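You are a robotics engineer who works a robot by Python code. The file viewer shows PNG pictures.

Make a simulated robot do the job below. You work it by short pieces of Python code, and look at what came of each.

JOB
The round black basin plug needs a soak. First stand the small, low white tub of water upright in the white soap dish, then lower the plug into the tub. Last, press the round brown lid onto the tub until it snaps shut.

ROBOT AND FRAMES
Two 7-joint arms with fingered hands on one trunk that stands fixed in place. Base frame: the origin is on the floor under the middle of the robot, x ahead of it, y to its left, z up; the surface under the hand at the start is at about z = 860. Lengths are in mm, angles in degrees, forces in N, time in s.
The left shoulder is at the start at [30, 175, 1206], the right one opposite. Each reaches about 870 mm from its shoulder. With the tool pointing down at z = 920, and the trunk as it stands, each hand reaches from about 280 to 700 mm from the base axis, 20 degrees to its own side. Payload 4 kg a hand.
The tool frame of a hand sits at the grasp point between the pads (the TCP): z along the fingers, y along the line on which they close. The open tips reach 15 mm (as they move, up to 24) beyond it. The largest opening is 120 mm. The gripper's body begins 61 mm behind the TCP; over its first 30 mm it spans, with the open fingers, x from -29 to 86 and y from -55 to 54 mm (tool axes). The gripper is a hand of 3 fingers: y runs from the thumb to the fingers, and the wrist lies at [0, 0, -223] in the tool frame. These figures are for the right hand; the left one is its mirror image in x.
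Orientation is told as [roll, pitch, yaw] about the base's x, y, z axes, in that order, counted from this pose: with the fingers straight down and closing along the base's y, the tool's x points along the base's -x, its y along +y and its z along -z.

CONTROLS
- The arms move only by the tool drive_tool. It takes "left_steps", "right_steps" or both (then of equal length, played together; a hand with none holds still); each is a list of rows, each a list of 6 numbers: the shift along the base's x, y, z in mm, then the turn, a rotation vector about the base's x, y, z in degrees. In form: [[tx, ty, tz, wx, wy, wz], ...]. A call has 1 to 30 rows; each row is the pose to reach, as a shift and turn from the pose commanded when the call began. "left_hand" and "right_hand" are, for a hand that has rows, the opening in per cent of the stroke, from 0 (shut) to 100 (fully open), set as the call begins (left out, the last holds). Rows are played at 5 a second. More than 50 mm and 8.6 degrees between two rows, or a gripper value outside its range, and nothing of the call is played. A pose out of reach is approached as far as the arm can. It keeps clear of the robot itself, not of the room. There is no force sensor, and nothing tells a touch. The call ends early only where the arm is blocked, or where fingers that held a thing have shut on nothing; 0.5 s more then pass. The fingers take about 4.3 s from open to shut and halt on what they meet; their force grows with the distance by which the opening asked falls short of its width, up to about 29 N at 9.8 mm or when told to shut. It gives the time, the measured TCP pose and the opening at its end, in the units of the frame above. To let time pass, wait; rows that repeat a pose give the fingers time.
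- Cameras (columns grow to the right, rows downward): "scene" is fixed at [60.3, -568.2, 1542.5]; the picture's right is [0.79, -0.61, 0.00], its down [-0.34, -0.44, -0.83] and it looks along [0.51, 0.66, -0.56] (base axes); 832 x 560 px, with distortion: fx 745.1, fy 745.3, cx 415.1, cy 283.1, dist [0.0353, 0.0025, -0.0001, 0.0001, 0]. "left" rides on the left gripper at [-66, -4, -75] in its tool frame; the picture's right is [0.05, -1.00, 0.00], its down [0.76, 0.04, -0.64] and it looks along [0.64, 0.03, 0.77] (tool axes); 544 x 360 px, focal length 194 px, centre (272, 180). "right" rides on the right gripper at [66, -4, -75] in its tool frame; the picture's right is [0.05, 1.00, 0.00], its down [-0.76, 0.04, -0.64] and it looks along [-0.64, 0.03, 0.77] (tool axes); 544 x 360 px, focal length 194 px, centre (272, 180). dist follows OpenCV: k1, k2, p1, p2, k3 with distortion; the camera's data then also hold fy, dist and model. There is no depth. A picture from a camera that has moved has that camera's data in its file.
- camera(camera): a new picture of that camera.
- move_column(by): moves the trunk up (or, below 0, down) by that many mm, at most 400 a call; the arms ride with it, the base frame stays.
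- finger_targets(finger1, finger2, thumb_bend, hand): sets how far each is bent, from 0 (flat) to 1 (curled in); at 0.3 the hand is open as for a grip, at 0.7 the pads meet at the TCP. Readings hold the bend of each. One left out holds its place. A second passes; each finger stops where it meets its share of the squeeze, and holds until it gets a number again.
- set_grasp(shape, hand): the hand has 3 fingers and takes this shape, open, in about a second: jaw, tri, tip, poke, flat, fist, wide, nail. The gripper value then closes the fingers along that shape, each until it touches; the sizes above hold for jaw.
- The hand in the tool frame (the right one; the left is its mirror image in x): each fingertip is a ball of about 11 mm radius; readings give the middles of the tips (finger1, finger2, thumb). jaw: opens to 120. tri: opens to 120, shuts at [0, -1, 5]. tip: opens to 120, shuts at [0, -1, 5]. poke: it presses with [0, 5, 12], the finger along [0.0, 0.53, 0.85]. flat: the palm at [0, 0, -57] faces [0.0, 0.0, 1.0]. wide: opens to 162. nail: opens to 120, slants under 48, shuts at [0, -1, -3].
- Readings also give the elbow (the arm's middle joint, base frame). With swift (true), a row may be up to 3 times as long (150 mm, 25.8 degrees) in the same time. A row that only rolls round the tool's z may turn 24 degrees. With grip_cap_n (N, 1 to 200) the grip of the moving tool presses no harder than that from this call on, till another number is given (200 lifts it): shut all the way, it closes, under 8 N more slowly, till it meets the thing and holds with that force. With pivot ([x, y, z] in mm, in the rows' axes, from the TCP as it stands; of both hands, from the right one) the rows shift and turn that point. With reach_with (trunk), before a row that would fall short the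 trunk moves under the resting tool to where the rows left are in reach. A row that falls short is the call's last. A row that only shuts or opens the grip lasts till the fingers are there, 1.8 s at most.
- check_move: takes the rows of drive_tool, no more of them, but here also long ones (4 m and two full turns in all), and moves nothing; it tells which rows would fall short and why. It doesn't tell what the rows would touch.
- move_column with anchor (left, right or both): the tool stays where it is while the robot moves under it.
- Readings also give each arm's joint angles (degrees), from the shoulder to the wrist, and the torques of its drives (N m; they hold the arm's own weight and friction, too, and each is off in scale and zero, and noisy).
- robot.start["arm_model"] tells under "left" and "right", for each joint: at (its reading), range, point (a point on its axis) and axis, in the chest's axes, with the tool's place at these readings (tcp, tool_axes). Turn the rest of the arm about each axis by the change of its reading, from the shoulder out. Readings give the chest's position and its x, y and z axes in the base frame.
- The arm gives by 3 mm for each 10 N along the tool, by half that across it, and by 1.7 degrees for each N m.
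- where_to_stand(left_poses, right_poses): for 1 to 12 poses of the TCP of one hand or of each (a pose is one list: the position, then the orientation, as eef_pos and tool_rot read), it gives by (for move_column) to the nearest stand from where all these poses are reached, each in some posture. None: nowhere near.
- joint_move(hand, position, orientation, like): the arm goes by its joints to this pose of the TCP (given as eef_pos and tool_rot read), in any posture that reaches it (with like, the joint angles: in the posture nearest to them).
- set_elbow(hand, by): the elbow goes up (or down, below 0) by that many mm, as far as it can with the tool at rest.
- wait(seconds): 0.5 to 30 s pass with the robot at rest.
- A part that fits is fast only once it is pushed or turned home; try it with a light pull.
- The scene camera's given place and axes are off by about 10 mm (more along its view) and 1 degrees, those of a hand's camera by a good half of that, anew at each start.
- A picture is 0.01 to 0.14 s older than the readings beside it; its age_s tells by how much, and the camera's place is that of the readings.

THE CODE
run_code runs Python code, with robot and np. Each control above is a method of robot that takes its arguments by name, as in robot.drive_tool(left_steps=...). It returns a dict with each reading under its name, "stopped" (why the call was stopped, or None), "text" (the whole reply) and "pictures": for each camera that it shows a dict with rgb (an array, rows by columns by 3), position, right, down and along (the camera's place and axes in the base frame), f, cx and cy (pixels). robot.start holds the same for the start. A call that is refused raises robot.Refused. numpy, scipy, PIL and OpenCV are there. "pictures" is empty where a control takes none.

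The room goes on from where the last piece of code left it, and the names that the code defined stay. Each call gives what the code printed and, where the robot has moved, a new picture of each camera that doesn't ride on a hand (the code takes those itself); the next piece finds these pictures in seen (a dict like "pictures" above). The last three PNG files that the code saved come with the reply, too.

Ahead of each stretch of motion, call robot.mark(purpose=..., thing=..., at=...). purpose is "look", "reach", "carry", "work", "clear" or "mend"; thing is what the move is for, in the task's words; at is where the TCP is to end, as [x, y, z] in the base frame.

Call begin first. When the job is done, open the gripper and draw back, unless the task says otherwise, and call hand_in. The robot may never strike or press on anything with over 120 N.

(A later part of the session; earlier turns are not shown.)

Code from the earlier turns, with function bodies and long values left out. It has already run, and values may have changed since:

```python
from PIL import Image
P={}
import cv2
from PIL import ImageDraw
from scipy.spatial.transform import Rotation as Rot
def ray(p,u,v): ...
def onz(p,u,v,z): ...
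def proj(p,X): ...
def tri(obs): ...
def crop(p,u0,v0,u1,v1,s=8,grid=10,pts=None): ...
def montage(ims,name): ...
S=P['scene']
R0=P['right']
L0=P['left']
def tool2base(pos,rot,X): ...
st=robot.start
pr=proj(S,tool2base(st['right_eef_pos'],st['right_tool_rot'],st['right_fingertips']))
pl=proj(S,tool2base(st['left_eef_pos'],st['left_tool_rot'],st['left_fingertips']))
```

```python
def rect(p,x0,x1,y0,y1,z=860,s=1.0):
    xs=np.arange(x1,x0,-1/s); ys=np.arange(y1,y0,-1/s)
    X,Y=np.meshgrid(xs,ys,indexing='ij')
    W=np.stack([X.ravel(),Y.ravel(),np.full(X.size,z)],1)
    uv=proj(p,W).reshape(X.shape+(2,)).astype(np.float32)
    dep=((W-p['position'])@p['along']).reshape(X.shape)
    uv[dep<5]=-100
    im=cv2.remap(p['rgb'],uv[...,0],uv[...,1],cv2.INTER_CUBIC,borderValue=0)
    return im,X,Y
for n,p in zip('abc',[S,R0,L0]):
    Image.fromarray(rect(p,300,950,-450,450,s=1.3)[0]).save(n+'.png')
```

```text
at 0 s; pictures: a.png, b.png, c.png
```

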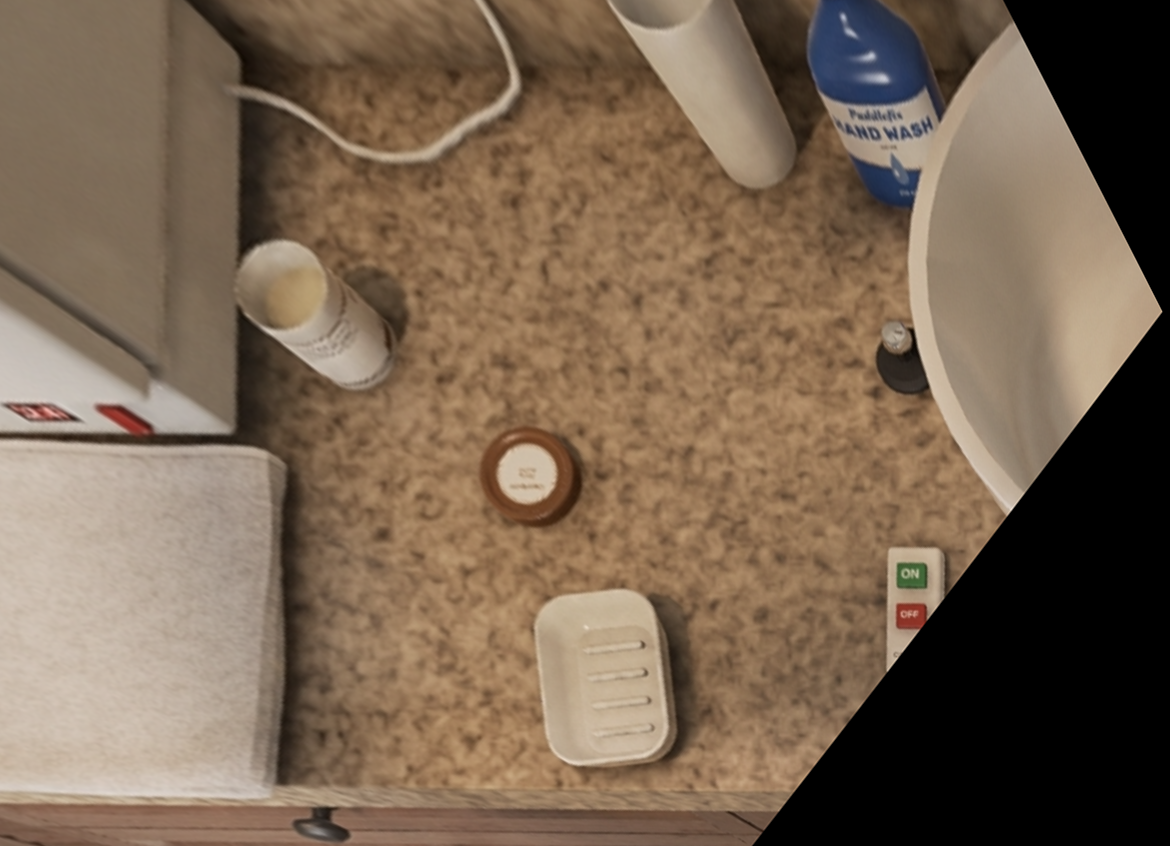

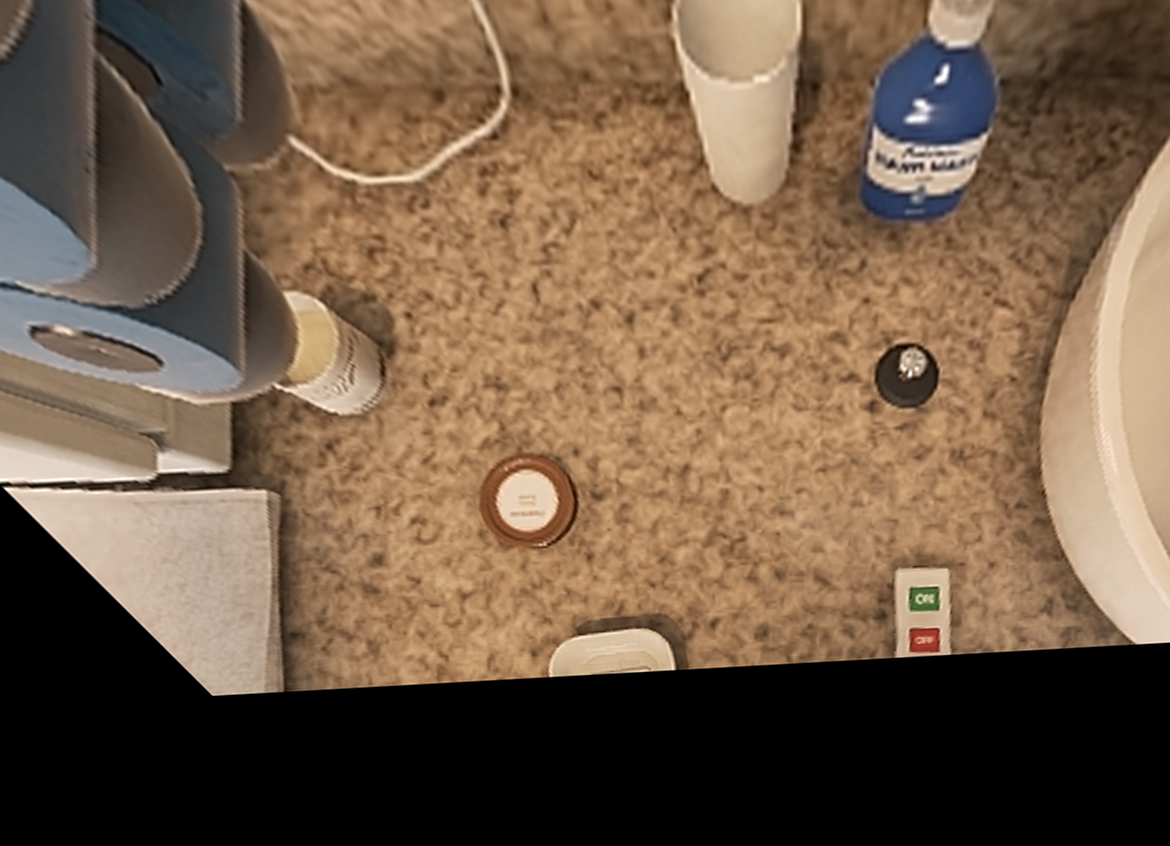

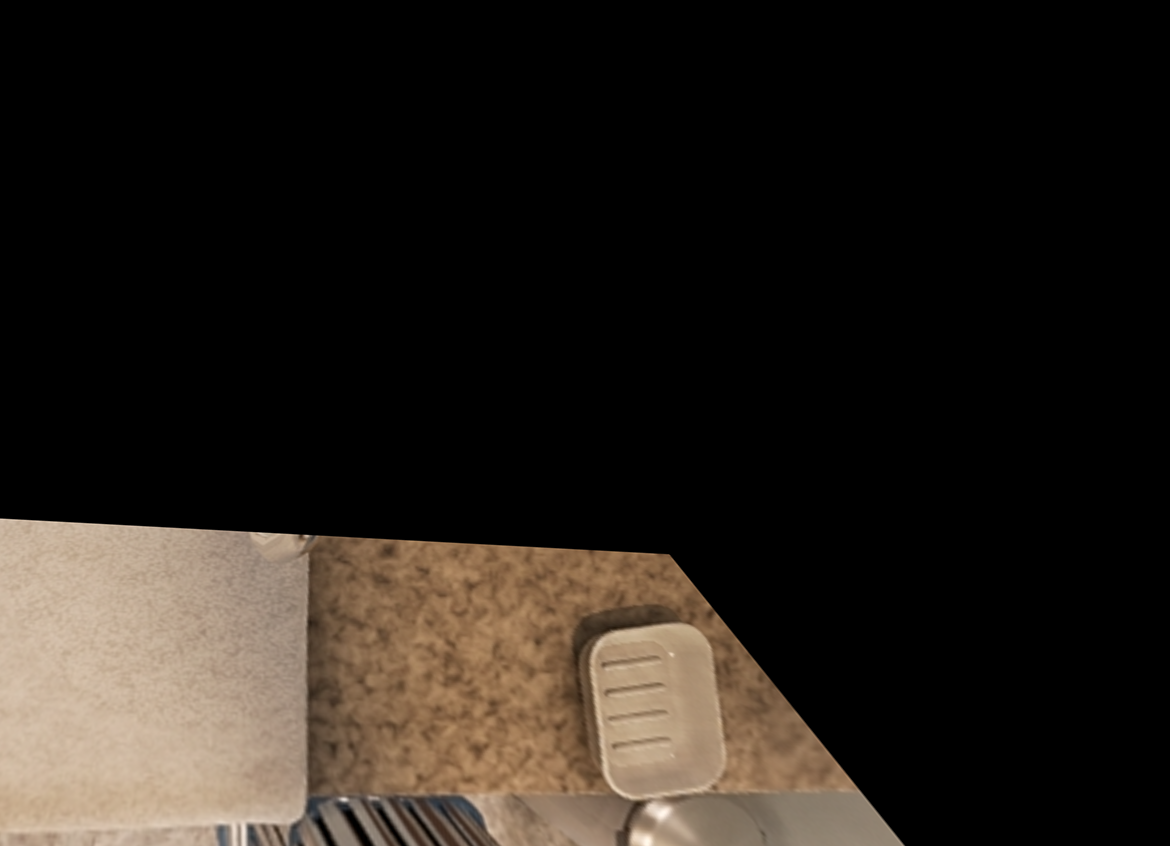

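```python
from scipy.optimize import least_squares
PICS={'S':('scene',S),'R0':('right',R0),'L0':('left',L0)}
CAL={'scene':np.zeros(6),'right':np.zeros(6),'left':np.zeros(6)}; ZC=860.
def corr(p,d):
    A=np.stack([p['right'],p['down'],p['along']],1).astype(float)
    U,_,Vt=np.linalg.svd(A);A=U@Vt
    B=A@Rot.from_rotvec(np.radians(d[3:])).as_matrix()
    q=dict(p);q['position']=np.array(p['position'])+A@d[:3];q['right'],q['down'],q['along']=B.T
    return q
def C(n,cal=None):
    c,p=PICS[n]; return corr(p,(cal or CAL)[c])
def prep(im):
    g=np.log(cv2.cvtColor(im,cv2.COLOR_RGB2GRAY).astype(np.float32)+10)
    return cv2.GaussianBlur(g,(0,0),1.3)-cv2.GaussianBlur(g,(0,0),7)
def cmask(im):
    h=cv2.cvtColor(cv2.GaussianBlur(im,(0,0),1.5),cv2.COLOR_RGB2HSV)
    return ((h[...,0]>=10)&(h[...,0]<=19)&(h[...,1]>72)&(h[...,1]<160)&(h[...,2]>45))
def match(a,b,w=20,sr=26,step=25,th=0.72):
    pa,pb=C(a),C(b)
    ia,X,Y=rect(pa,330,900,-400,270,ZC); ib,_,_=rect(pb,330,900,-400,270,ZC)
    ga,gb=prep(ia),prep(ib);ma,mb=cmask(ia),cmask(ib)
    ga=np.pad(ga,sr);out=[]
    for i in range(w,X.shape[0]-w,step):
        for j in range(w,X.shape[1]-w,step):
            if mb[i-w:i+w+1,j-w:j+w+1].mean()<0.97 or ma[i-w:i+w+1,j-w:j+w+1].mean()<0.9: continue
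            t=gb[i-w:i+w+1,j-w:j+w+1]
            r=cv2.matchTemplate(ga[i-w:i+w+1+2*sr,j-w:j+w+1+2*sr],t,cv2.TM_CCOEFF_NORMED)
            k,l=np.unravel_index(r.argmax(),r.shape)
            if r[k,l]<th or k in(0,2*sr) or l in (0,2*sr): continue
            dk=k-sr+.5*(r[k-1,l]-r[k+1,l])/(r[k-1,l]-2*r[k,l]+r[k+1,l]);dl=l-sr+.5*(r[k,l-1]-r[k,l+1])/(r[k,l-1]-2*r[k,l]+r[k,l+1])
            out.append((a,proj(pa,[X[i,j]-dk,Y[i,j]-dl,ZC])[0],b,proj(pb,[X[i,j],Y[i,j],ZC])[0]))
    return out
M={('S','R0'):match('S','R0'),('S','L0'):match('S','L0'),('R0','L0'):match('R0','L0',step=12)}
print({k:len(v) for k,v in M.items()})
def rays(p,uv):
    uv=np.array(uv,float);fx=p['f'];fy=p.get('fy',fx)
    if 'dist' in p:
        K=np.array([[fx,0,p['cx']],[0,fy,p['cy']],[0,0,1.]])
        xy=cv2.undistortPoints(uv.reshape(-1,1,2),K,np.array(p['dist'],float))[:,0]
    else: xy=(uv-[p['cx'],p['cy']])/[fx,fy]
    return p['along']+xy[:,:1]*p['right']+xy[:,1:]*p['down']
def onzs(p,uv,z):
    d=rays(p,uv);o=p['position'];return o+d*((z-o[2])/d[:,2:3])
jaw=[[15,71,5],[-15,71,5],[0,-72,3]]
Xr=tool2base(st['right_eef_pos'],st['right_tool_rot'],jaw);Xl=tool2base(st['left_eef_pos'],st['left_tool_rot'],jaw)
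KP=[('S',Xr[0],(476.3,178),1.2),('S',Xr[1],(500,169.5),1.2),('S',Xr[2],(601.5,230.5),1.2),('S',Xl[2],(276,150.5),1.2)]
FP=[[('S',441.8,366.8),('R0',365,88.2)],[('S',656.3,449.5),('R0',226.2,129)],[('S',560,534),('R0',211.4,33)],[('S',540,548.7),('R0',208.7,9.6)],
    [('S',382,427),('L0',467,73)],[('S',405.5,445),('L0',497,67)],[('S',343,455),('L0',451.5,110)],[('S',366,473),('L0',478,105.5)]]
EXTRA=[]
def BA(zs=3,verbose=True):
    global ZC
    def un(x): return {'scene':x[:6],'right':x[6:12],'left':x[12:18]},x[18]
    def f(x,det=False):
        cal,z=un(x);r=[];cs={n:C(n,cal) for n in PICS};D={}
        r.append(cal['scene']/[6,6,10,.7,.7,.7]);r.append(cal['right']/[3.5,3.5,5,.45,.45,.45]);r.append(cal['left']/[3.5,3.5,5,.45,.45,.45]);r.append([(z-860)/zs])
        for (a,b),m in M.items():
            if len(m)<3: continue
            e=(onzs(cs[a],[q[1] for q in m],z)-onzs(cs[b],[q[3] for q in m],z))[:,:2]
            D[a,b]=(len(m),np.median(e,0).round(2),np.median(np.linalg.norm(e,axis=1)).round(2))
            r.append(e.ravel()/max(0.8,np.sqrt(len(m))/8))
        for i,(n,X,uv,s) in enumerate(KP):
            e=proj(cs[n],X)[0]-uv;r.append(e/s);D['kp',i,n]=e.round(1)
        for i,o in enumerate(FP):
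            X,_=tri([(cs[n],u,v) for n,u,v in o])
            e=np.concatenate([proj(cs[n],X)[0]-(u,v) for n,u,v in o]);r.append(e/0.7);D['fp',i]=(X,e.round(1))
        for g in EXTRA: r.append(g(cs,cal,z))
        return D if det else np.concatenate(r)
    x0=np.concatenate([CAL['scene'],CAL['right'],CAL['left'],[ZC]])
    s=least_squares(f,x0,loss='soft_l1',diff_step=None,x_scale=1)
    cal,ZC=un(s.x);CAL.update(cal)
    sd=np.sqrt(np.diag(np.linalg.inv(s.jac.T@s.jac)))
    with np.printoptions(precision=2):
        print(CAL,ZC,'\nsd',sd)
        if verbose:
            for k,v in f(s.x,True).items(): print(k,v)
BA()
```

```text
{('S', 'R0'): 227, ('S', 'L0'): 31, ('R0', 'L0'): 52}
{'scene': array([ 4.1 ,  8.39, 14.34,  0.02, -0.66, -0.25]), 'right': array([ 1.31, -1.73, 12.92,  0.27, -0.53,  0.41]), 'left': array([ 0.08,  2.32, -3.1 ,  0.18, -0.29,  0.33])} 860.5951745513066 
sd [3.68 1.58 4.77 0.11 0.24 0.18 1.91 1.31 2.62 0.19 0.23 0.23 2.66 2.56
 2.15 0.28 0.28 0.27 2.1 ]
('S', 'R0') (227, array([ 0.02, -0.02]), np.float64(0.13))
('S', 'L0') (31, array([-0.01, -0.01]), np.float64(0.13))
('R0', 'L0') (52, array([-0.06, -0.02]), np.float64(0.21))
('kp', 0, 'S') [0.1 0.4]
('kp', 1, 'S') [-0.6  0.7]
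('kp', 2, 'S') [ 0.  -0.4]
('kp', 3, 'S') [ 0.6 -0.6]
('fp', 0) (array([566.73,  34.5 , 868.7 ]), array([-0.3, -0.1, -0.2,  0.1]))
('fp', 1) (array([ 657.8 , -245.65,  886.23]), array([-0.2,  0.1, -0.1,  0.1]))
('fp', 2) (array([ 491.6 , -254.58,  874.96]), array([-0.,  0., -0.,  0.]))
('fp', 3) (array([ 462.24, -254.45,  874.6 ]), array([-0.2,  0. , -0.1,  0.1]))
('fp', 4) (array([437.21,  -8.98, 867.83]), array([ 0., -0., -0.,  0.]))
('fp', 5) (array([442.73, -51.28, 868.32]), array([ 0.6, -0.2, -0.5,  0.5]))
('fp', 6) (array([375.09, -17.28, 866.11]), array([ 0.2, -0. , -0.1,  0.1]))
('fp', 7) (array([380.87, -58.63, 868.15]), array([ 0.8, -0.2, -0.5,  0.4]))
at 0 s; pictures: none, as the robot has not moved
```

```python
def circ(x,y,z,r,n=60):
    t=np.linspace(0,2*np.pi,n,endpoint=False);return np.stack([x+r*np.cos(t),y+r*np.sin(t),np.full(n,z)],1)
def fitc(obs,x0,z=None):
    def f(x):
        zz=x[2] if z is None else z
        return np.concatenate([np.linalg.norm(onzs(C(n),uv,zz)[:,:2]-x[:2],axis=1)-x[3] for n,uv in obs.items()])
    s=least_squares(f,x0);return s.x,np.abs(s.fun).max().round(2)
rimS=[(415.3,274.3),(457.4,274.3),(436.5,262.3),(436.5,286.2),(450,265.3),(421,266.3),(422,283),(451,283)]
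rimR=[(401.8,150),(404,155),(410,157.5),(424,131.2),(416,133),(408,138.5),(403.5,144.5),(429,131.7)]
print(fitc({'S':rimS,'R0':rimR},[665,170,910,32]))
baseS=[(416.3,302),(419,307),(426,310.5),(435,311.8),(445,310.3),(452,306.5),(455.3,302)]
baseR=[(392,140),(394,133),(399,126.7),(405,123.2),(411,122.2),(416,123)]
print(fitc({'S':baseS,'R0':baseR},[665,170,860,32]))
Sc,Rc,Lc=C('S'),C('R0'),C('L0')
print('cab corner',onz(Sc,370,288,ZC),onz(Sc,501,235,ZC),onz(Rc,465,107,ZC))
o,d=ray(Sc,366,82);print('cab top',o+d*(263-o[1])/d[1])
o,d=ray(Sc,352,90);print('door top',o+d*(263-o[1])/d[1])
o,d=ray(Sc,358,264);print('door bot',o+d*(263-o[1])/d[1])
for uv in [(337,143),(341,207)]:
    o,d=ray(Sc,*uv);print('handle foot',o+d*(585-o[0])/d[0])
for z in (960,980,1000):
    print(z,[onz(Rc,u,v,z) for u,v in [(168,140),(160,100),(130,50),(165,165)]],[onz(Sc,u,v,z) for u,v in [(645,520),(660,470),(700,430),(770,408)]])
plS=[(631.8,461),(634,453.5),(640,449),(645,447.6),(634,468),(641,475),(648,478.3),(653,479.3),(667,455)]
plR=[(217.3,123),(219.5,117.5),(226,114.3),(233,116),(237.5,121),(238.6,126),(236,132),(229,134.6),(222,132),(218.5,127.5)]
print('plug',fitc({'S':plS,'R0':plR},[657,-245,863,23]))
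```

```text
(array([664. , 169.2, 910.9,  32.2]), np.float64(1.02))
(array([663.2, 168.6, 862.8,  30.3]), np.float64(0.75))
cab corner [603.7 261.3 860.6] [883.3 258.1 860.6] [595.9 265.5 860.6]
cab top [ 613.1  263.  1191.9]
door top [ 590.2  263.  1185.7]
door bot [584.7 263.  912.2]
handle foot [ 585.   302.4 1098. ]
handle foot [585.  303.1 994.2]
960 [array([ 648.8, -337.7,  960. ]), array([ 576.9, -329.3,  960. ]), array([ 510.6, -349. ,  960. ]), array([ 706.2, -360.7,  960. ])] [array([ 510.2, -331.4,  960. ]), array([ 570.8, -301.9,  960. ]), array([ 649.3, -292.4,  960. ]), array([ 737.8, -317.7,  960. ])]
980 [array([ 637.6, -326.3,  980. ]), array([ 570.2, -318.3,  980. ]), array([ 508. , -336.9,  980. ]), array([ 691.4, -347.8,  980. ])] [array([ 494.6, -339.6,  980. ]), array([ 553.1, -311.1,  980. ]), array([ 628.8, -302.1,  980. ]), array([ 714.2, -326.4,  980. ])]
1000 [array([ 626.3, -314.8, 1000. ]), array([ 563.4, -307.4, 1000. ]), array([ 505.3, -324.7, 1000. ]), array([ 676.6, -334.9, 1000. ])] [array([ 479. , -347.8, 1000. ]), array([ 535.3, -320.4, 1000. ]), array([ 608.3, -311.7, 1000. ]), array([ 690.6, -335.1, 1000. ])]
plug (array([ 658.2, -245.6,  862.7,   24.3]), np.float64(1.07))
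at 0 s; pictures: none, as the robot has not moved
```

```python
from math import comb
def E(rot): return Rot.from_euler('xyz',rot,degrees=True)
def eul(R): return R.as_euler('xyz',degrees=True)
CMD={h:[np.array(st[h+'_eef_pos'],float),E(st[h+'_tool_rot'])] for h in ('left','right')}
def bez(Ps,t):
    n=len(Ps)-1;return sum(comb(n,i)*(1-t)**(n-i)*t**i*np.array(p,float) for i,p in enumerate(Ps))
def path(h,ctrl,rot,n,rspan=(0,1)):
    p0,R0_=CMD[h];Ps=[p0]+list(ctrl);R1=R0_ if rot is None else E(rot)
    rv=(R1*R0_.inv()).as_rotvec(degrees=True)
    tt=np.linspace(0,1,400);pp=np.array([bez(Ps,t) for t in tt]);L=np.r_[0,np.cumsum(np.linalg.norm(np.diff(pp,axis=0),axis=1))]
    rows=[]
    for k in range(1,n+1):
        s=.5-.5*np.cos(np.pi*k/n)
        t=np.interp(s*L[-1],L,tt) if L[-1]>1e-6 else 1
        a=np.clip((s-rspan[0])/(rspan[1]-rspan[0]),0,1)
        rows.append([float(v) for v in np.r_[bez(Ps,t)-p0,rv*a]])
    return rows
LAST=None
def show(r,hs=('left','right')):
    print('t',r['time'],'stopped',r['stopped'],'chest',r['chest position'])
    for h in hs: print(h,*[f"{k}={r[h+'_'+k]}" for k in ('eef_pos','tool_rot','finger_gap','bend','fingertips','elbow','joint angles','joint torques')],'cmd',CMD[h][0],eul(CMD[h][1]),sep='\n  ')
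def go(left=None,right=None,quiet=False,**kw):
    global LAST
    if left is not None: kw['left_steps']=left
    if right is not None: kw['right_steps']=right
    r=robot.drive_tool(**kw);LAST=r
    for h,rows in (('left',left),('right',right)):
        if rows is None: continue
        CMD[h]=[CMD[h][0]+rows[-1][:3],Rot.from_rotvec(rows[-1][3:],degrees=True)*CMD[h][1]]
    if r['stopped']: print(r['text'])
    if not quiet: show(r,[h for h,rows in (('left',left),('right',right)) if rows is not None])
    return r
def snap(c,name):
    global LAST
    r=robot.camera(camera=c);PICS[name]=(c,r['pictures'][c]);RD[name]=r;LAST=r;return r['pictures'][c]
RD={}
for roll in (0,5,8):
    print(roll,'tool z',tool2base([0,0,0],[roll,0,-83],[0,0,100]))
    print(robot.check_move(left_steps=path('left',[[470,150,1060],[664,169,903]],[roll,0,-83],6))['text'][:600])
    print(robot.check_move(right_steps=path('right',[[658,-245.6,890]],[roll,0,-90],6))['text'][:600])
```

```text
0 tool z [[   0.    0. -100.]]
every row is in reach
left fingertips at the last pose, as now bent (base frame): [[736.0, 163.0, 898.0], [732.0, 192.0, 898.0], [592.0, 160.0, 900.0]]
every row is in reach
right fingertips at the last pose, as now bent (base frame): [[728.0, -232.0, 886.0], [728.0, -262.0, 886.0], [586.0, -247.0, 888.0]]
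5 tool z [[  8.7   1.1 -99.6]]
every row is in reach
left fingertips at the last pose, as now bent (base frame): [[736.0, 163.0, 904.0], [733.0, 192.0, 904.0], [593.0, 160.0, 893.0]]
every row is in reach
right fingertips at the last pose, as now bent (base frame): [[728.0, -232.0, 892.0], [728.0, -262.0, 892.0], [586.0, -247.0, 881.0]]
8 tool z [[ 13.8   1.7 -99. ]]
every row is in reach
left fingertips at the last pose, as now bent (base frame): [[736.0, 163.0, 908.0], [732.0, 192.0, 908.0], [593.0, 160.0, 890.0]]
every row is in reach
right fingertips at the last pose, as now bent (base frame): [[728.0, -232.0, 896.0], [728.0, -262.0, 896.0], [587.0, -247.0, 878.0]]
at 0 s; pictures: scene
```

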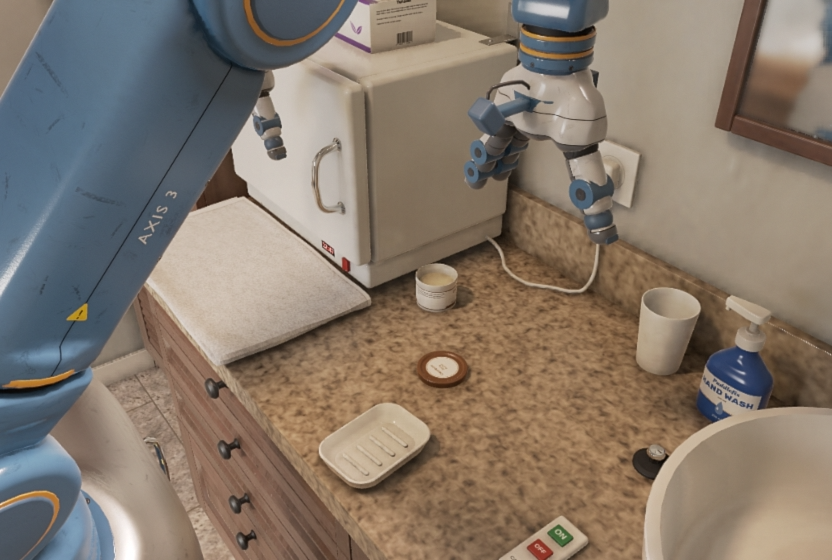

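```python
def boxd(X,lo,hi): return np.linalg.norm(np.maximum(0,np.maximum(np.array(lo)-X,X-np.array(hi))),axis=1).min()
def handpts(h):
    s=1 if h=='right' else -1
    p=[[x,y,z] for x in(-32,32) for y in (-84,81) for z in (24,-20,-60)]+[[s*x,y,z] for x in(90,) for y in(-25,20) for z in (-60,-100)]+[[55*np.cos(a),55*np.sin(a),z] for a in np.arange(0,6.28,.5) for z in (-90,-150,-223,-270)]
    return np.array(p,float)
rows=path('left',[[455,165,1100],[560,145,1040],[654,167,972]],[4,0,-83],17)
dm=[]
for rw in rows:
    X=tool2base(CMD['left'][0]+rw[:3],eul(Rot.from_rotvec(rw[3:],degrees=True)*CMD['left'][1]),handpts('left'))
    dm.append(min(boxd(X,[583,258,860],[900,620,1192]),boxd(X,[540,290,985],[590,316,1108])))
print(np.array(dm)); print(np.abs(np.diff(np.array(rows),axis=0)).max(0))
ck=robot.check_move(left_steps=rows)['text'];print(ck)
if min(dm)>25 and 'every row' in ck:
    robot.mark(purpose='reach',thing='white tub of water',at=[664,169,903])
    go(left=rows,left_hand=76)
    p=snap('left','L1');snap('scene','S1')
    Image.fromarray(p['rgb']).resize((1088,720),Image.LANCZOS).save('a.png')
```

```text
[37.5 36.1 33.7 30.7 21.   5.8 27.1 23.2 19.8 19.5 29.3 36.5 41.6 42.6
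 39.7 37.8 37.2]
[24.2 22.5 17.8  0.3  0.3  7.7]
every row is in reach
left fingertips at the last pose, as now bent (base frame): [[726.0, 161.0, 972.0], [723.0, 190.0, 972.0], [583.0, 158.0, 964.0]]
at 0 s; pictures: scene
```

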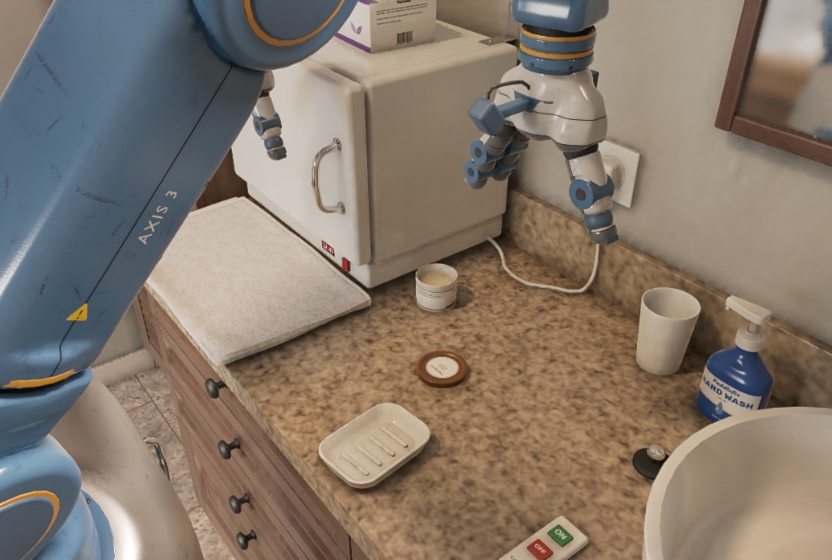

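```python
def clr(rows):
    dm=[]
    for rw in rows:
        X=tool2base(CMD['left'][0]+rw[:3],eul(Rot.from_rotvec(rw[3:],degrees=True)*CMD['left'][1]),handpts('left'))
        dm.append(min(boxd(X,[583,258,860],[900,620,1192]),boxd(X,[540,290,985],[590,316,1108])))
    return np.array(dm)
rows=path('left',[[430,165,1115],[540,135,1040],[654,167,972]],[4,0,-83],18,rspan=(0.08,1))
dm=clr(rows);print(dm); print(np.abs(np.diff(np.array(rows),axis=0)).max(0))
ck=robot.check_move(left_steps=rows)['text'];print(ck)
if min(dm)>25 and 'every row' in ck:
    robot.mark(purpose='reach',thing='white tub of water',at=[664,169,903])
    go(left=rows,left_hand=76)
    p=snap('left','L1');snap('scene','S1')
    Image.fromarray(p['rgb']).resize((1088,720),Image.LANCZOS).save('a.png')
```

```text
[38.2 38.8 39.5 38.7 36.9 28.1 25.3 34.4 37.  23.5 27.1 34.4 39.8 43.7
 43.5 40.1 37.9 37.2]
[24.4 22.8 18.   0.3  0.3  7.8]
every row is in reach
left fingertips at the last pose, as now bent (base frame): [[726.0, 161.0, 972.0], [723.0, 190.0, 972.0], [583.0, 158.0, 964.0]]
at 0 s; pictures: scene
```

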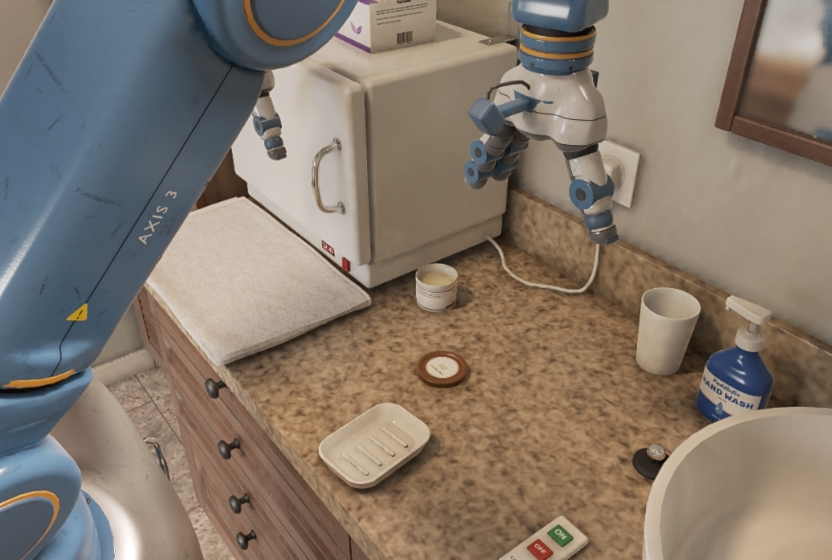

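```python
rows=path('left',[[425,150,1120],[535,130,1040],[654,167,972]],[4,0,-83],18,rspan=(0.05,0.95))
dm=clr(rows);print(dm); print(np.abs(np.diff(np.array(rows),axis=0)).max(0))
ck=robot.check_move(left_steps=rows)['text'];print(ck)
if min(dm)>25 and 'every row' in ck:
    robot.mark(purpose='reach',thing='white tub of water',at=[664,169,903])
    go(left=rows,left_hand=76)
    p=snap('left','L1');snap('scene','S1')
    Image.fromarray(p['rgb']).resize((1088,720),Image.LANCZOS).save('a.png')
```

```text
[38.3 39.2 39.9 39.7 39.6 27.8 34.2 42.7 45.4 29.8 35.5 42.3 47.2 48.
 43.3 40.  37.9 37.2]
[25.2 24.2 18.9  0.3  0.3  8. ]
every row is in reach
left fingertips at the last pose, as now bent (base frame): [[726.0, 161.0, 972.0], [723.0, 190.0, 972.0], [583.0, 158.0, 964.0]]
t 4.5 stopped None chest [0.7, -1.0, 1206.6]
left
  eef_pos=[653.2, 167.1, 971.8]
  tool_rot=[4.2, 0.1, -82.9]
  finger_gap=91.8
  bend=[0.4, 0.4, 0.39]
  fingertips=[[-15.0, 55.6, 5.2], [15.1, 56.5, 4.9], [0.0, -57.7, 4.1]]
  elbow=[352.3, 214.5, 1296.0]
  joint angles=[1.8, 66.8, 5.5, 51.4, -29.7, 61.0, 21.0]
  joint torques=[-8.13, -19.82, 3.08, -4.46, -0.06, -0.08, -0.01]
  cmd
  [654. 167. 972.]
  [  4.   0. -83.]
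at 5 s; pictures: scene, a.png
```

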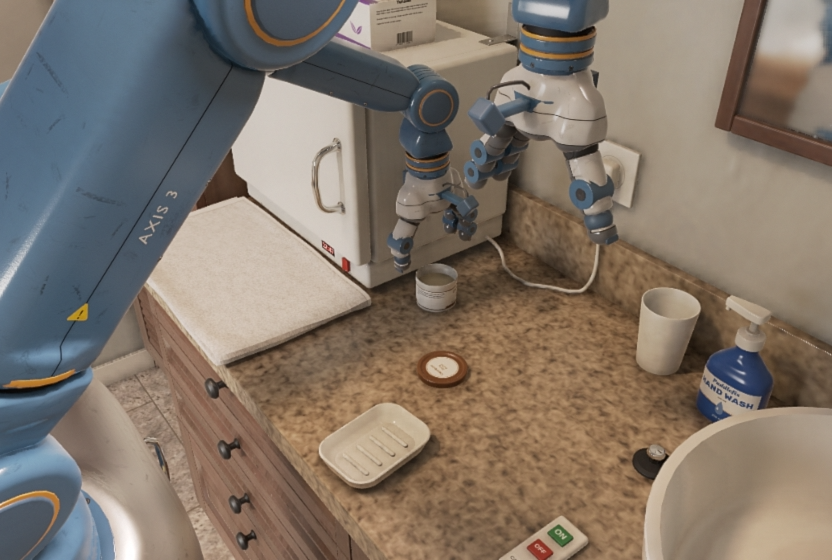

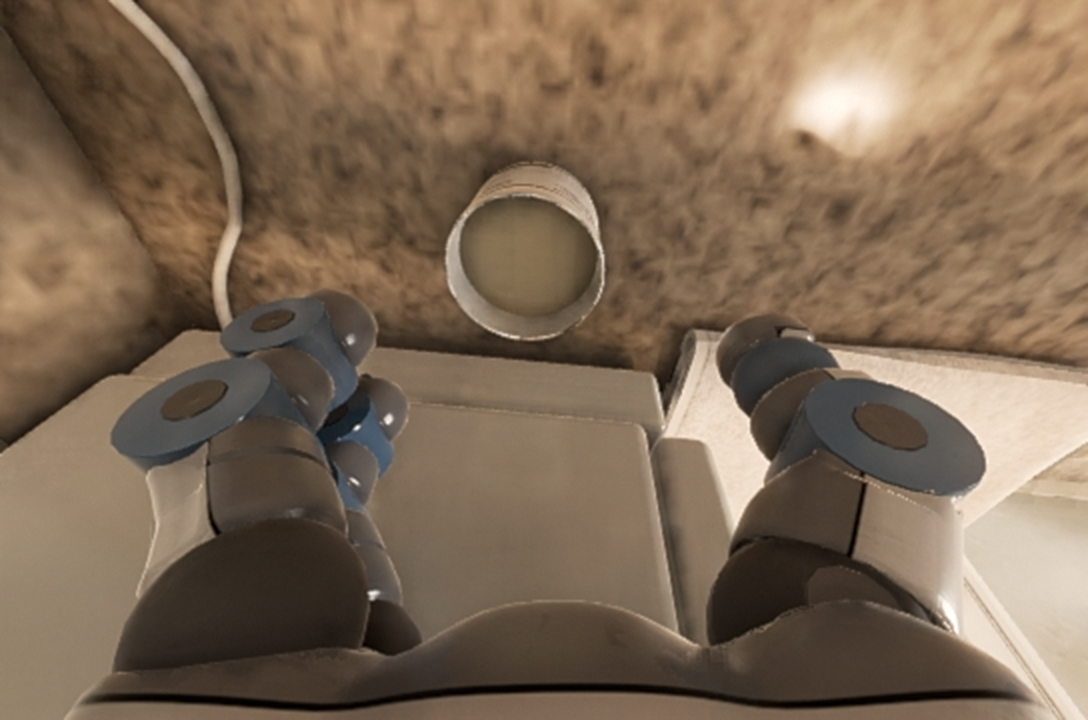

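```python
M['S1','L1']=match('S1','L1',step=14,sr=12);M['R0','L1']=match('R0','L1',step=14,sr=12)
BA()
def tips(n,h): 
    r=RD[n];return tool2base(r[h+'_eef_pos'],r[h+'_tool_rot'],r[h+'_fingertips'])
def ballpts(p,X,r=11):
    out=[]
    for x in X:
        d=x-p['position'];D=np.linalg.norm(d);d/=D;a=np.cross(d,[0.1,0.2,1]);a/=np.linalg.norm(a);b=np.cross(d,a)
        rr=r*D/np.sqrt(D*D-r*r)
        out+= [x+rr*(a*np.cos(t)+b*np.sin(t)) for t in np.arange(0,6.28,.2)]+[x]
    return proj(p,out)
p=C('L1')
pts=np.r_[proj(p,circ(664,169.2,910.9,32.2)),proj(p,circ(664,169.2,862,30.5)),ballpts(p,tips('L1','left'))]
crop(p,130,70,420,230,5,pts=pts).save('a.png')
crop(p,210,70,320,180,9).save('b.png')
p=C('S1');crop(p,380,190,490,320,8,pts=ballpts(p,tips('S1','left'))).save('c.png')
for n in('L1','S1'):print(RD[n]['left_eef_pos'],RD[n]['left_fingertips'])
```

```text
{'scene': array([ 1.06, 10.19, 12.74,  0.15, -0.37, -0.21]), 'right': array([ 0.31, -2.48, 11.81,  0.01, -0.69,  0.61]), 'left': array([-0.59, -0.55, -5.36, -0.01, -0.25,  0.57])} 860.8197025528002 
sd [3.19 1.18 2.76 0.07 0.2  0.15 0.99 1.01 1.46 0.11 0.19 0.2  0.81 1.07
 1.04 0.17 0.16 0.22 1.22]
('S', 'R0') (227, array([0.01, 0.03]), np.float64(0.15))
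('S', 'L0') (31, array([-0.05,  0.  ]), np.float64(0.15))
('R0', 'L0') (52, array([-0.02, -0.03]), np.float64(0.18))
('S1', 'L1') (121, array([-0.01, -0.09]), np.float64(0.26))
('R0', 'L1') (113, array([-0.08, -0.02]), np.float64(0.19))
('kp', 0, 'S') [-0.7  0.5]
('kp', 1, 'S') [-1.6  0.9]
('kp', 2, 'S') [-0.8 -0.8]
('kp', 3, 'S') [-0.6 -0.1]
('fp', 0) (array([568.35,  33.46, 868.98]), array([-0.3, -0.1, -0.2,  0.1]))
('fp', 1) (array([ 658.26, -247.54,  886.66]), array([-0.2,  0.1, -0.1,  0.1]))
('fp', 2) (array([ 491.78, -255.7 ,  874.85]), array([-0.,  0., -0.,  0.]))
('fp', 3) (array([ 462.39, -255.43,  874.39]), array([-0.2,  0. , -0.1,  0.1]))
('fp', 4) (array([438.38,  -9.95, 868.15]), array([ 0.2, -0. , -0.1,  0.1]))
('fp', 5) (array([443.73, -52.35, 868.69]), array([ 0.8, -0.2, -0.7,  0.6]))
('fp', 6) (array([376.03, -18.24, 866.52]), array([ 0.3, -0.1, -0.2,  0.2]))
('fp', 7) (array([381.65, -59.7 , 868.63]), array([ 1. , -0.2, -0.7,  0.6]))
Traceback (most recent call last):
  File "code12", line 13, in <module>
    pts=np.r_[proj(p,circ(664,169.2,910.9,32.2)),proj(p,circ(664,169.2,862,30.5)),ballpts(p,tips('L1','left'))]
                                                                                            ~~~~^^^^^^^^^^^^^
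  File "code12", line 4, in tips
    r=RD[n];return tool2base(r[h+'_eef_pos'],r[h+'_tool_rot'],r[h+'_fingertips'])
                             ~^^^^^^^^^^^^^^
KeyError: 'left_eef_pos'
at 5 s; pictures: none, as the robot has not moved
```

```python
print(RD['L1'].keys())
rd={'left_eef_pos':[653.2,167.1,971.8],'left_tool_rot':[4.2,0.1,-82.9],'left_fingertips':[[-15.0,56,5.1],[15.1,56.3,5.0],[0.0,-57.7,4.1]]}
RD['L1']=RD['S1']=rd;RD['S']=RD['R0']=RD['L0']=st
def snap(c,name):
    r=robot.camera(camera=c);PICS[name]=(c,r['pictures'][c]);RD[name]={k:v for k,v in LAST.items() if k!='pictures'};return r['pictures'][c]
p=C('L1')
pts=np.r_[proj(p,circ(665,168.5,910.9,32.2)),proj(p,circ(665,168.5,862,30.5)),ballpts(p,tips('L1','left'))]
crop(p,130,70,420,230,5,pts=pts).save('a.png')
crop(p,210,70,320,180,9).save('b.png')
p=C('S1');crop(p,380,190,490,320,8,pts=ballpts(p,tips('S1','left'))).save('c.png')
```

```text
dict_keys(['stopped', 'text', 'taken', 'pictures'])
at 5 s; pictures: a.png, b.png, c.png
```

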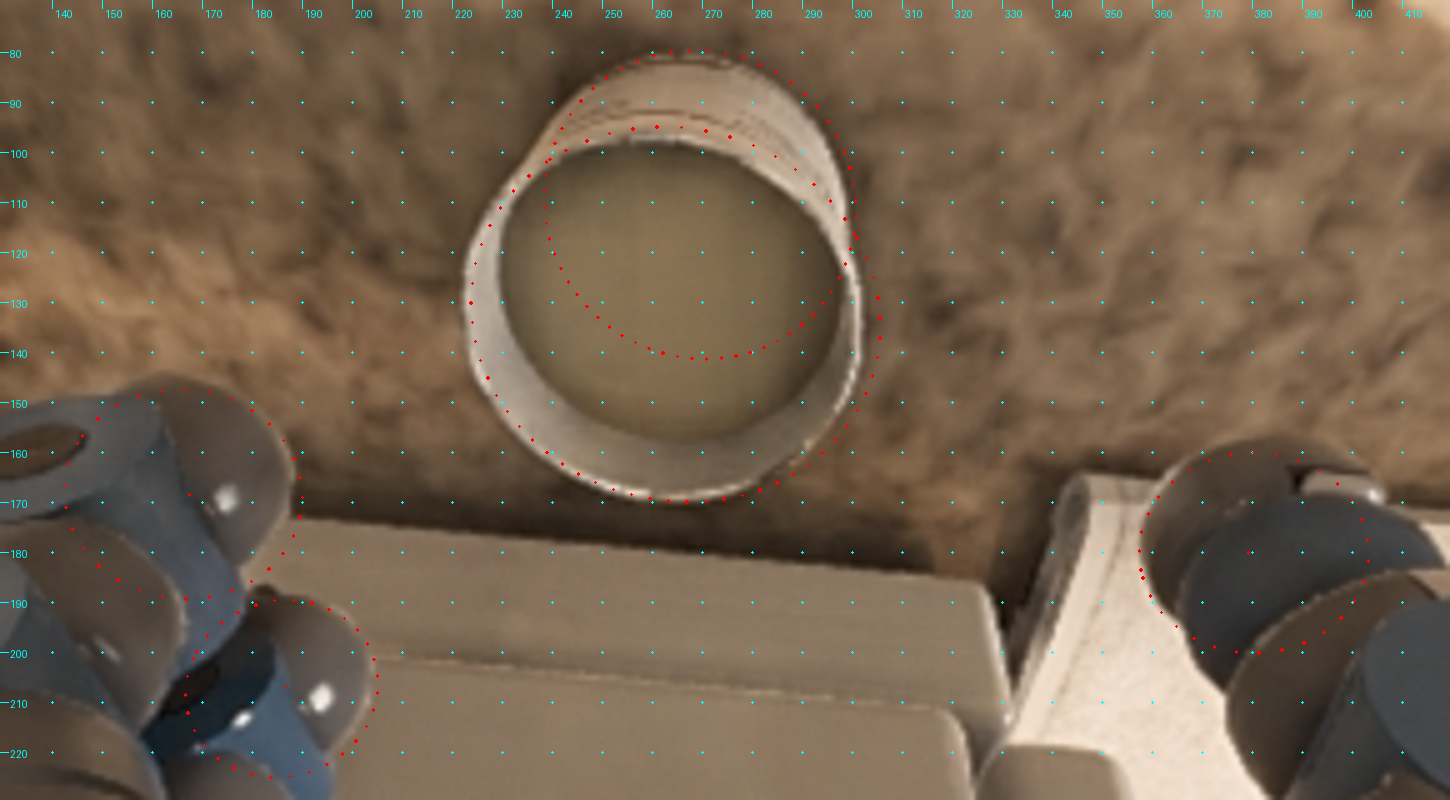

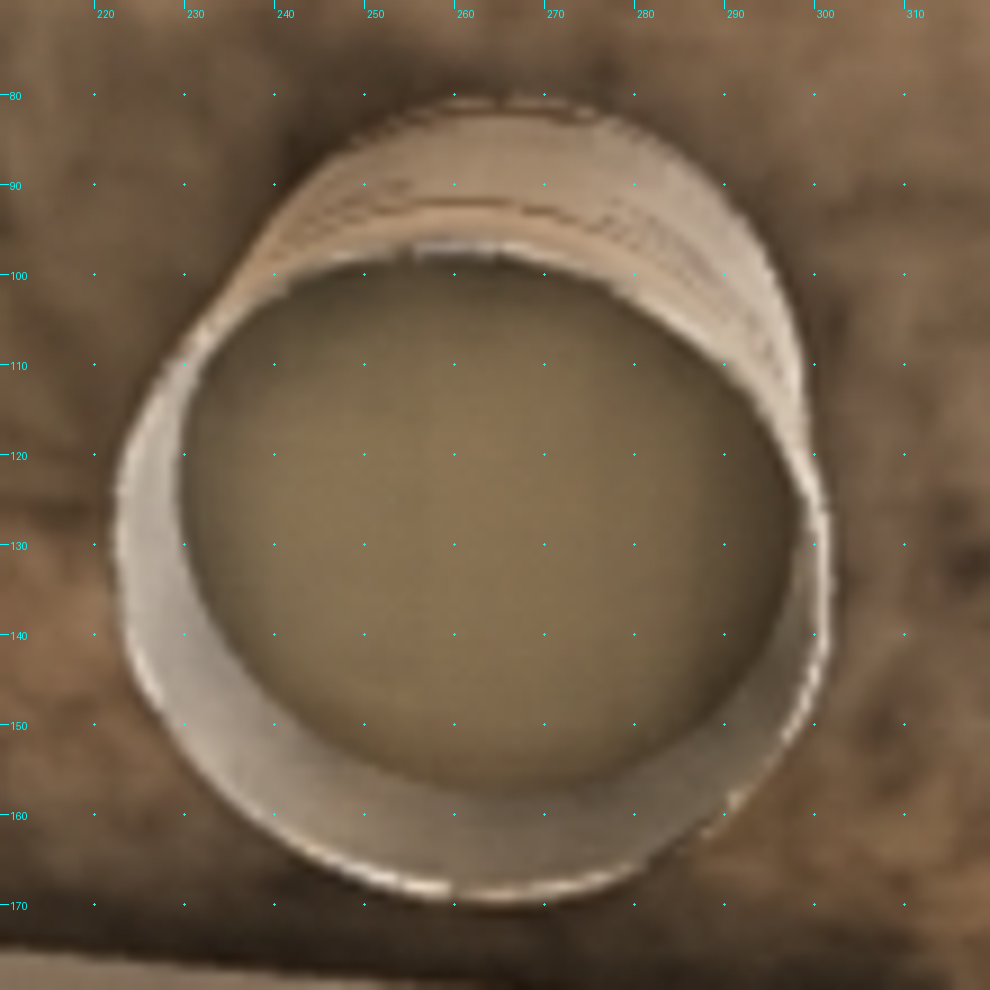

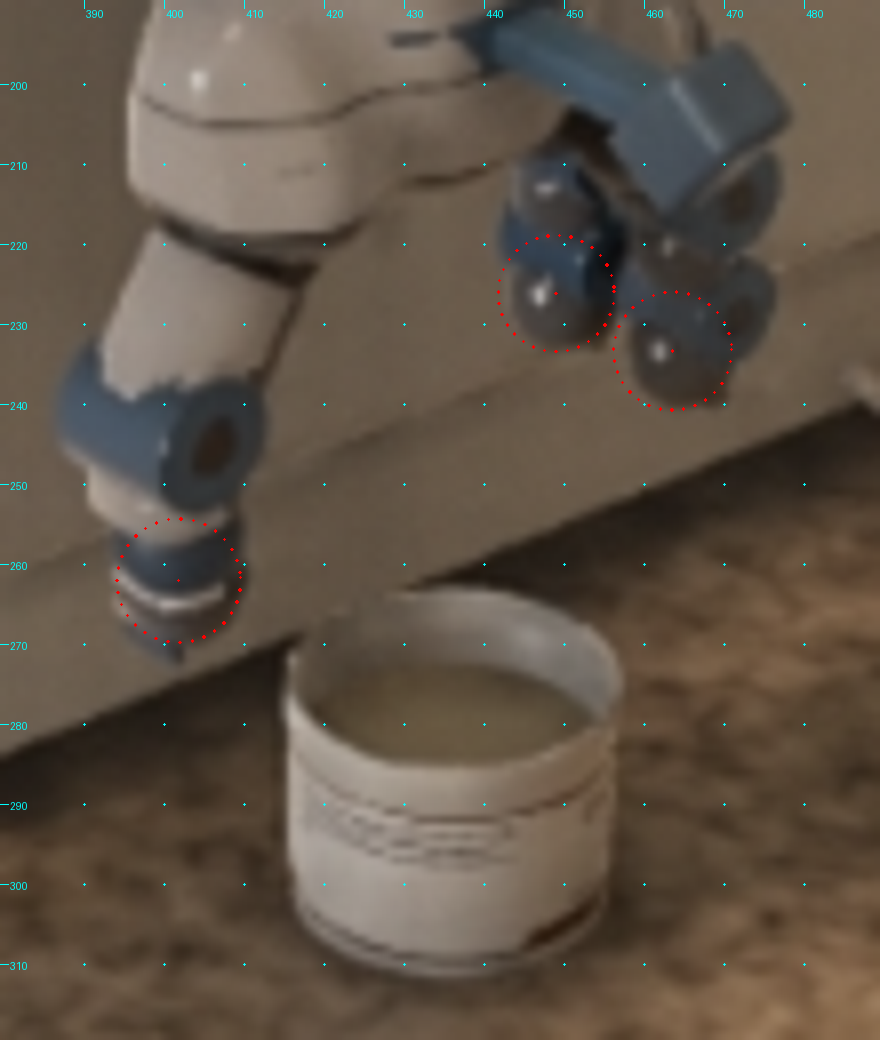

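```python
KP+= [('S1',X,uv,0.8) for X,uv in zip(tips('S1','left'),[(464.6,233),(449.9,225.7),(401.6,262)])]
BA(verbose=False)
rimL=[(222,127),(223.5,142),(230,153.5),(240,162.7),(250,167.7),(264,170),(280,166.7),(292,158.5),(300,147),(302.2,134),(260,96),(275,98.7),(245,98.6),(229,110),(224,118)]
print(fitc({'S':rimS,'R0':rimR,'L1':rimL},[665,170,910,32]))
for z in(908,910,912):print(z,fitc({'L1':rimL},[665,170,910,32],z=z),fitc({'S':rimS},[665,170,910,32],z=z))
print('base',fitc({'S':baseS,'R0':baseR,'L1':[(243,90),(250,84),(264,80),(278,82.5),(290,91.3)]},[665,170,860,32]))
for z in (890,893,896):print('water',z,fitc({'L1':[(229.3,120),(231.5,135),(240,148),(250,154.5),(265,157.7),(280,154.7),(292,145),(297.6,132)]},[665,170,910,32],z=z))
dS=[(318.3,450),(323,440),(345,426),(370,409),(387,402),(398,404),(412,414),(426,425),(429.8,433),(426,442),(400,460),(375,478),(360,483.3),(349,481),(335,469.5),(321,457)]
dL=[(442,122),(448,106),(460,76),(468,62),(482,53),(500,49.5),(521,46),(526,49),(527.5,55),(521,69),(510,89),(497,111),(488,120),(478,125),(450,129.6),(444,127.5)]
import matplotlib;matplotlib.use('Agg')
```

```text
{'scene': array([ 2.84, 10.3 , 13.97,  0.15, -0.49, -0.29]), 'right': array([ 0.48, -2.38, 12.68,  0.  , -0.6 ,  0.5 ]), 'left': array([-0.38, -0.49, -4.85, -0.03, -0.18,  0.45])} 860.6446394298015 
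sd [2.65 1.15 2.52 0.06 0.16 0.11 0.99 1.   1.29 0.1  0.15 0.16 0.77 0.85
 0.92 0.17 0.13 0.16 0.98]
(array([666.8, 169.6, 910.1,  32.2]), np.float64(1.58))
908 (array([667.1, 170.9, 910. ,  32.4]), np.float64(0.49)) (array([669.6, 171.9, 910. ,  32.7]), np.float64(0.92))
910 (array([666.9, 169.8, 903.5,  31.9]), np.float64(0.48)) (array([667.6, 169.5, 910.5,  32.6]), np.float64(0.92))
912 (array([666.7, 168.7, 910. ,  31.5]), np.float64(0.47)) (array([665.7, 167.1, 911.1,  32.5]), np.float64(0.91))
base (array([666.6, 169.5, 861.7,  30.7]), np.float64(1.17))
water 890 (array([667.6, 172. , 910. ,  30.2]), np.float64(0.24))
water 893 (array([667.3, 170.5, 910. ,  29.7]), np.float64(0.23))
water 896 (array([667. , 169. , 912.8,  29.1]), np.float64(0.23))
Traceback (most recent call last):
  File "code14", line 10, in <module>
    import matplotlib;matplotlib.use('Agg')
    ^^^^^^^^^^^^^^^^^
ModuleNotFoundError: No module named 'matplotlib'
at 5 s; pictures: none, as the robot has not moved
```

```python
def fitdish(obs,x0):
    def f(x):
        cx,cy,z,a,b,r,yaw=x;out=[]
        for n,uv in obs.items():
            q=onzs(C(n),uv,z)[:,:2]-[cx,cy];c,s=np.cos(np.radians(yaw)),np.sin(np.radians(yaw))
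            q=np.abs(q@np.array([[c,-s],[s,c]]))-[a-r,b-r]
            out.append(np.linalg.norm(np.maximum(q,0),axis=1)+np.minimum(q.max(1),0)-r)
        return np.concatenate(out)
    s=least_squares(f,x0);return s.x,np.abs(s.fun).max()
dR=[(324.5,5),(325,15),(329,23),(337,26),(350,24.7),(365,23),(375,19),(382,9)]
print(fitdish({'S':dS,'L0':dL,'R0':dR},[410,-35,882,60,42,20,7]))
ribs=[(382,427),(405.5,445),(370,436),(392.5,454),(357.5,445.5),(379.5,463.3),(343.5,454.7),(366,472.8)]
X=onzs(C('S'),ribs,867.5);print(X,X.mean(0))
print(onzs(C('S'),[(388,422),(400,427),(414,442),(334.5,459),(340,470),(350,477)],865))
```

```text
(array([410.5, -35.7, 883.6,  61.9,  44.1,  23. ,   7. ]), np.float64(1.4730671449834816))
[[438.8  -9.5 867.5]
 [443.8 -51.3 867.5]
 [418.3 -13.1 867.5]
 [422.9 -53.5 867.5]
 [397.6 -16.9 867.5]
 [402.3 -56.1 867.5]
 [376.3 -19.2 867.5]
 [381.7 -58.4 867.5]] [410.2 -34.8 867.5]
[[451.1  -4.9 865. ]
 [457.9 -21.  865. ]
 [456.3 -51.7 865. ]
 [365.3 -16.3 865. ]
 [361.3 -34.6 865. ]
 [364.8 -50.5 865. ]]
at 5 s; pictures: none, as the robot has not moved
```

```python
robot.mark(purpose='reach',thing='white tub of water',at=[667,169.7,899])
go(left=path('left',[[666,169.5,950],[667,169.7,925],[667,169.7,899]],[2,0,-83],7,rspan=(0,.7)),left_hand=70)
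p=snap('left','L2');Image.fromarray(p['rgb']).resize((1088,720),Image.LANCZOS).save('a.png')
e=np.array(LAST['left_eef_pos'])-[666.5,169.7,899]
if not LAST['stopped'] and np.linalg.norm(e)<2.5:
    go(left=[[0]*6]*2,left_hand=0,grip_cap_n=10)
    p=snap('left','L3');snap('scene','S3');Image.fromarray(p['rgb']).resize((1088,720),Image.LANCZOS).save('b.png')
    crop(C('S3'),380,220,500,330,8).save('c.png')
```

```text
t 6.3 stopped None chest [0.7, -1.0, 1206.6]
left
  eef_pos=[668.2, 169.0, 899.4]
  tool_rot=[1.9, 0.0, -82.8]
  finger_gap=83.9
  bend=[0.42, 0.42, 0.42]
  fingertips=[[-15.6, 53.1, 5.3], [14.4, 53.2, 5.5], [0.3, -53.5, 3.9]]
  elbow=[361.6, 193.0, 1210.7]
  joint angles=[3.5, 81.7, 5.6, 32.9, -28.5, 65.1, 16.0]
  joint torques=[-8.55, -20.17, 2.15, -4.64, -0.07, -0.13, 0.04]
  cmd
  [667.  169.7 899. ]
  [  2.   0. -83.]
t 8.3 stopped None chest [0.7, -1.0, 1206.6]
left
  eef_pos=[668.0, 168.7, 899.2]
  tool_rot=[2.0, 0.0, -82.9]
  finger_gap=55.0
  bend=[0.52, 0.51, 0.52]
  fingertips=[[-14.9, 37.0, 5.5], [15.3, 39.4, 4.1], [-0.5, -38.9, 3.1]]
  elbow=[361.6, 193.0, 1210.7]
  joint angles=[3.5, 81.7, 5.6, 33.0, -28.5, 65.0, 16.1]
  joint torques=[-8.31, -20.88, 2.22, -4.73, -0.07, -0.15, 0.02]
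  cmd
  [667.  169.7 899. ]
  [  2.   0. -83.]
at 8 s; pictures: scene, a.png, b.png, c.png
```

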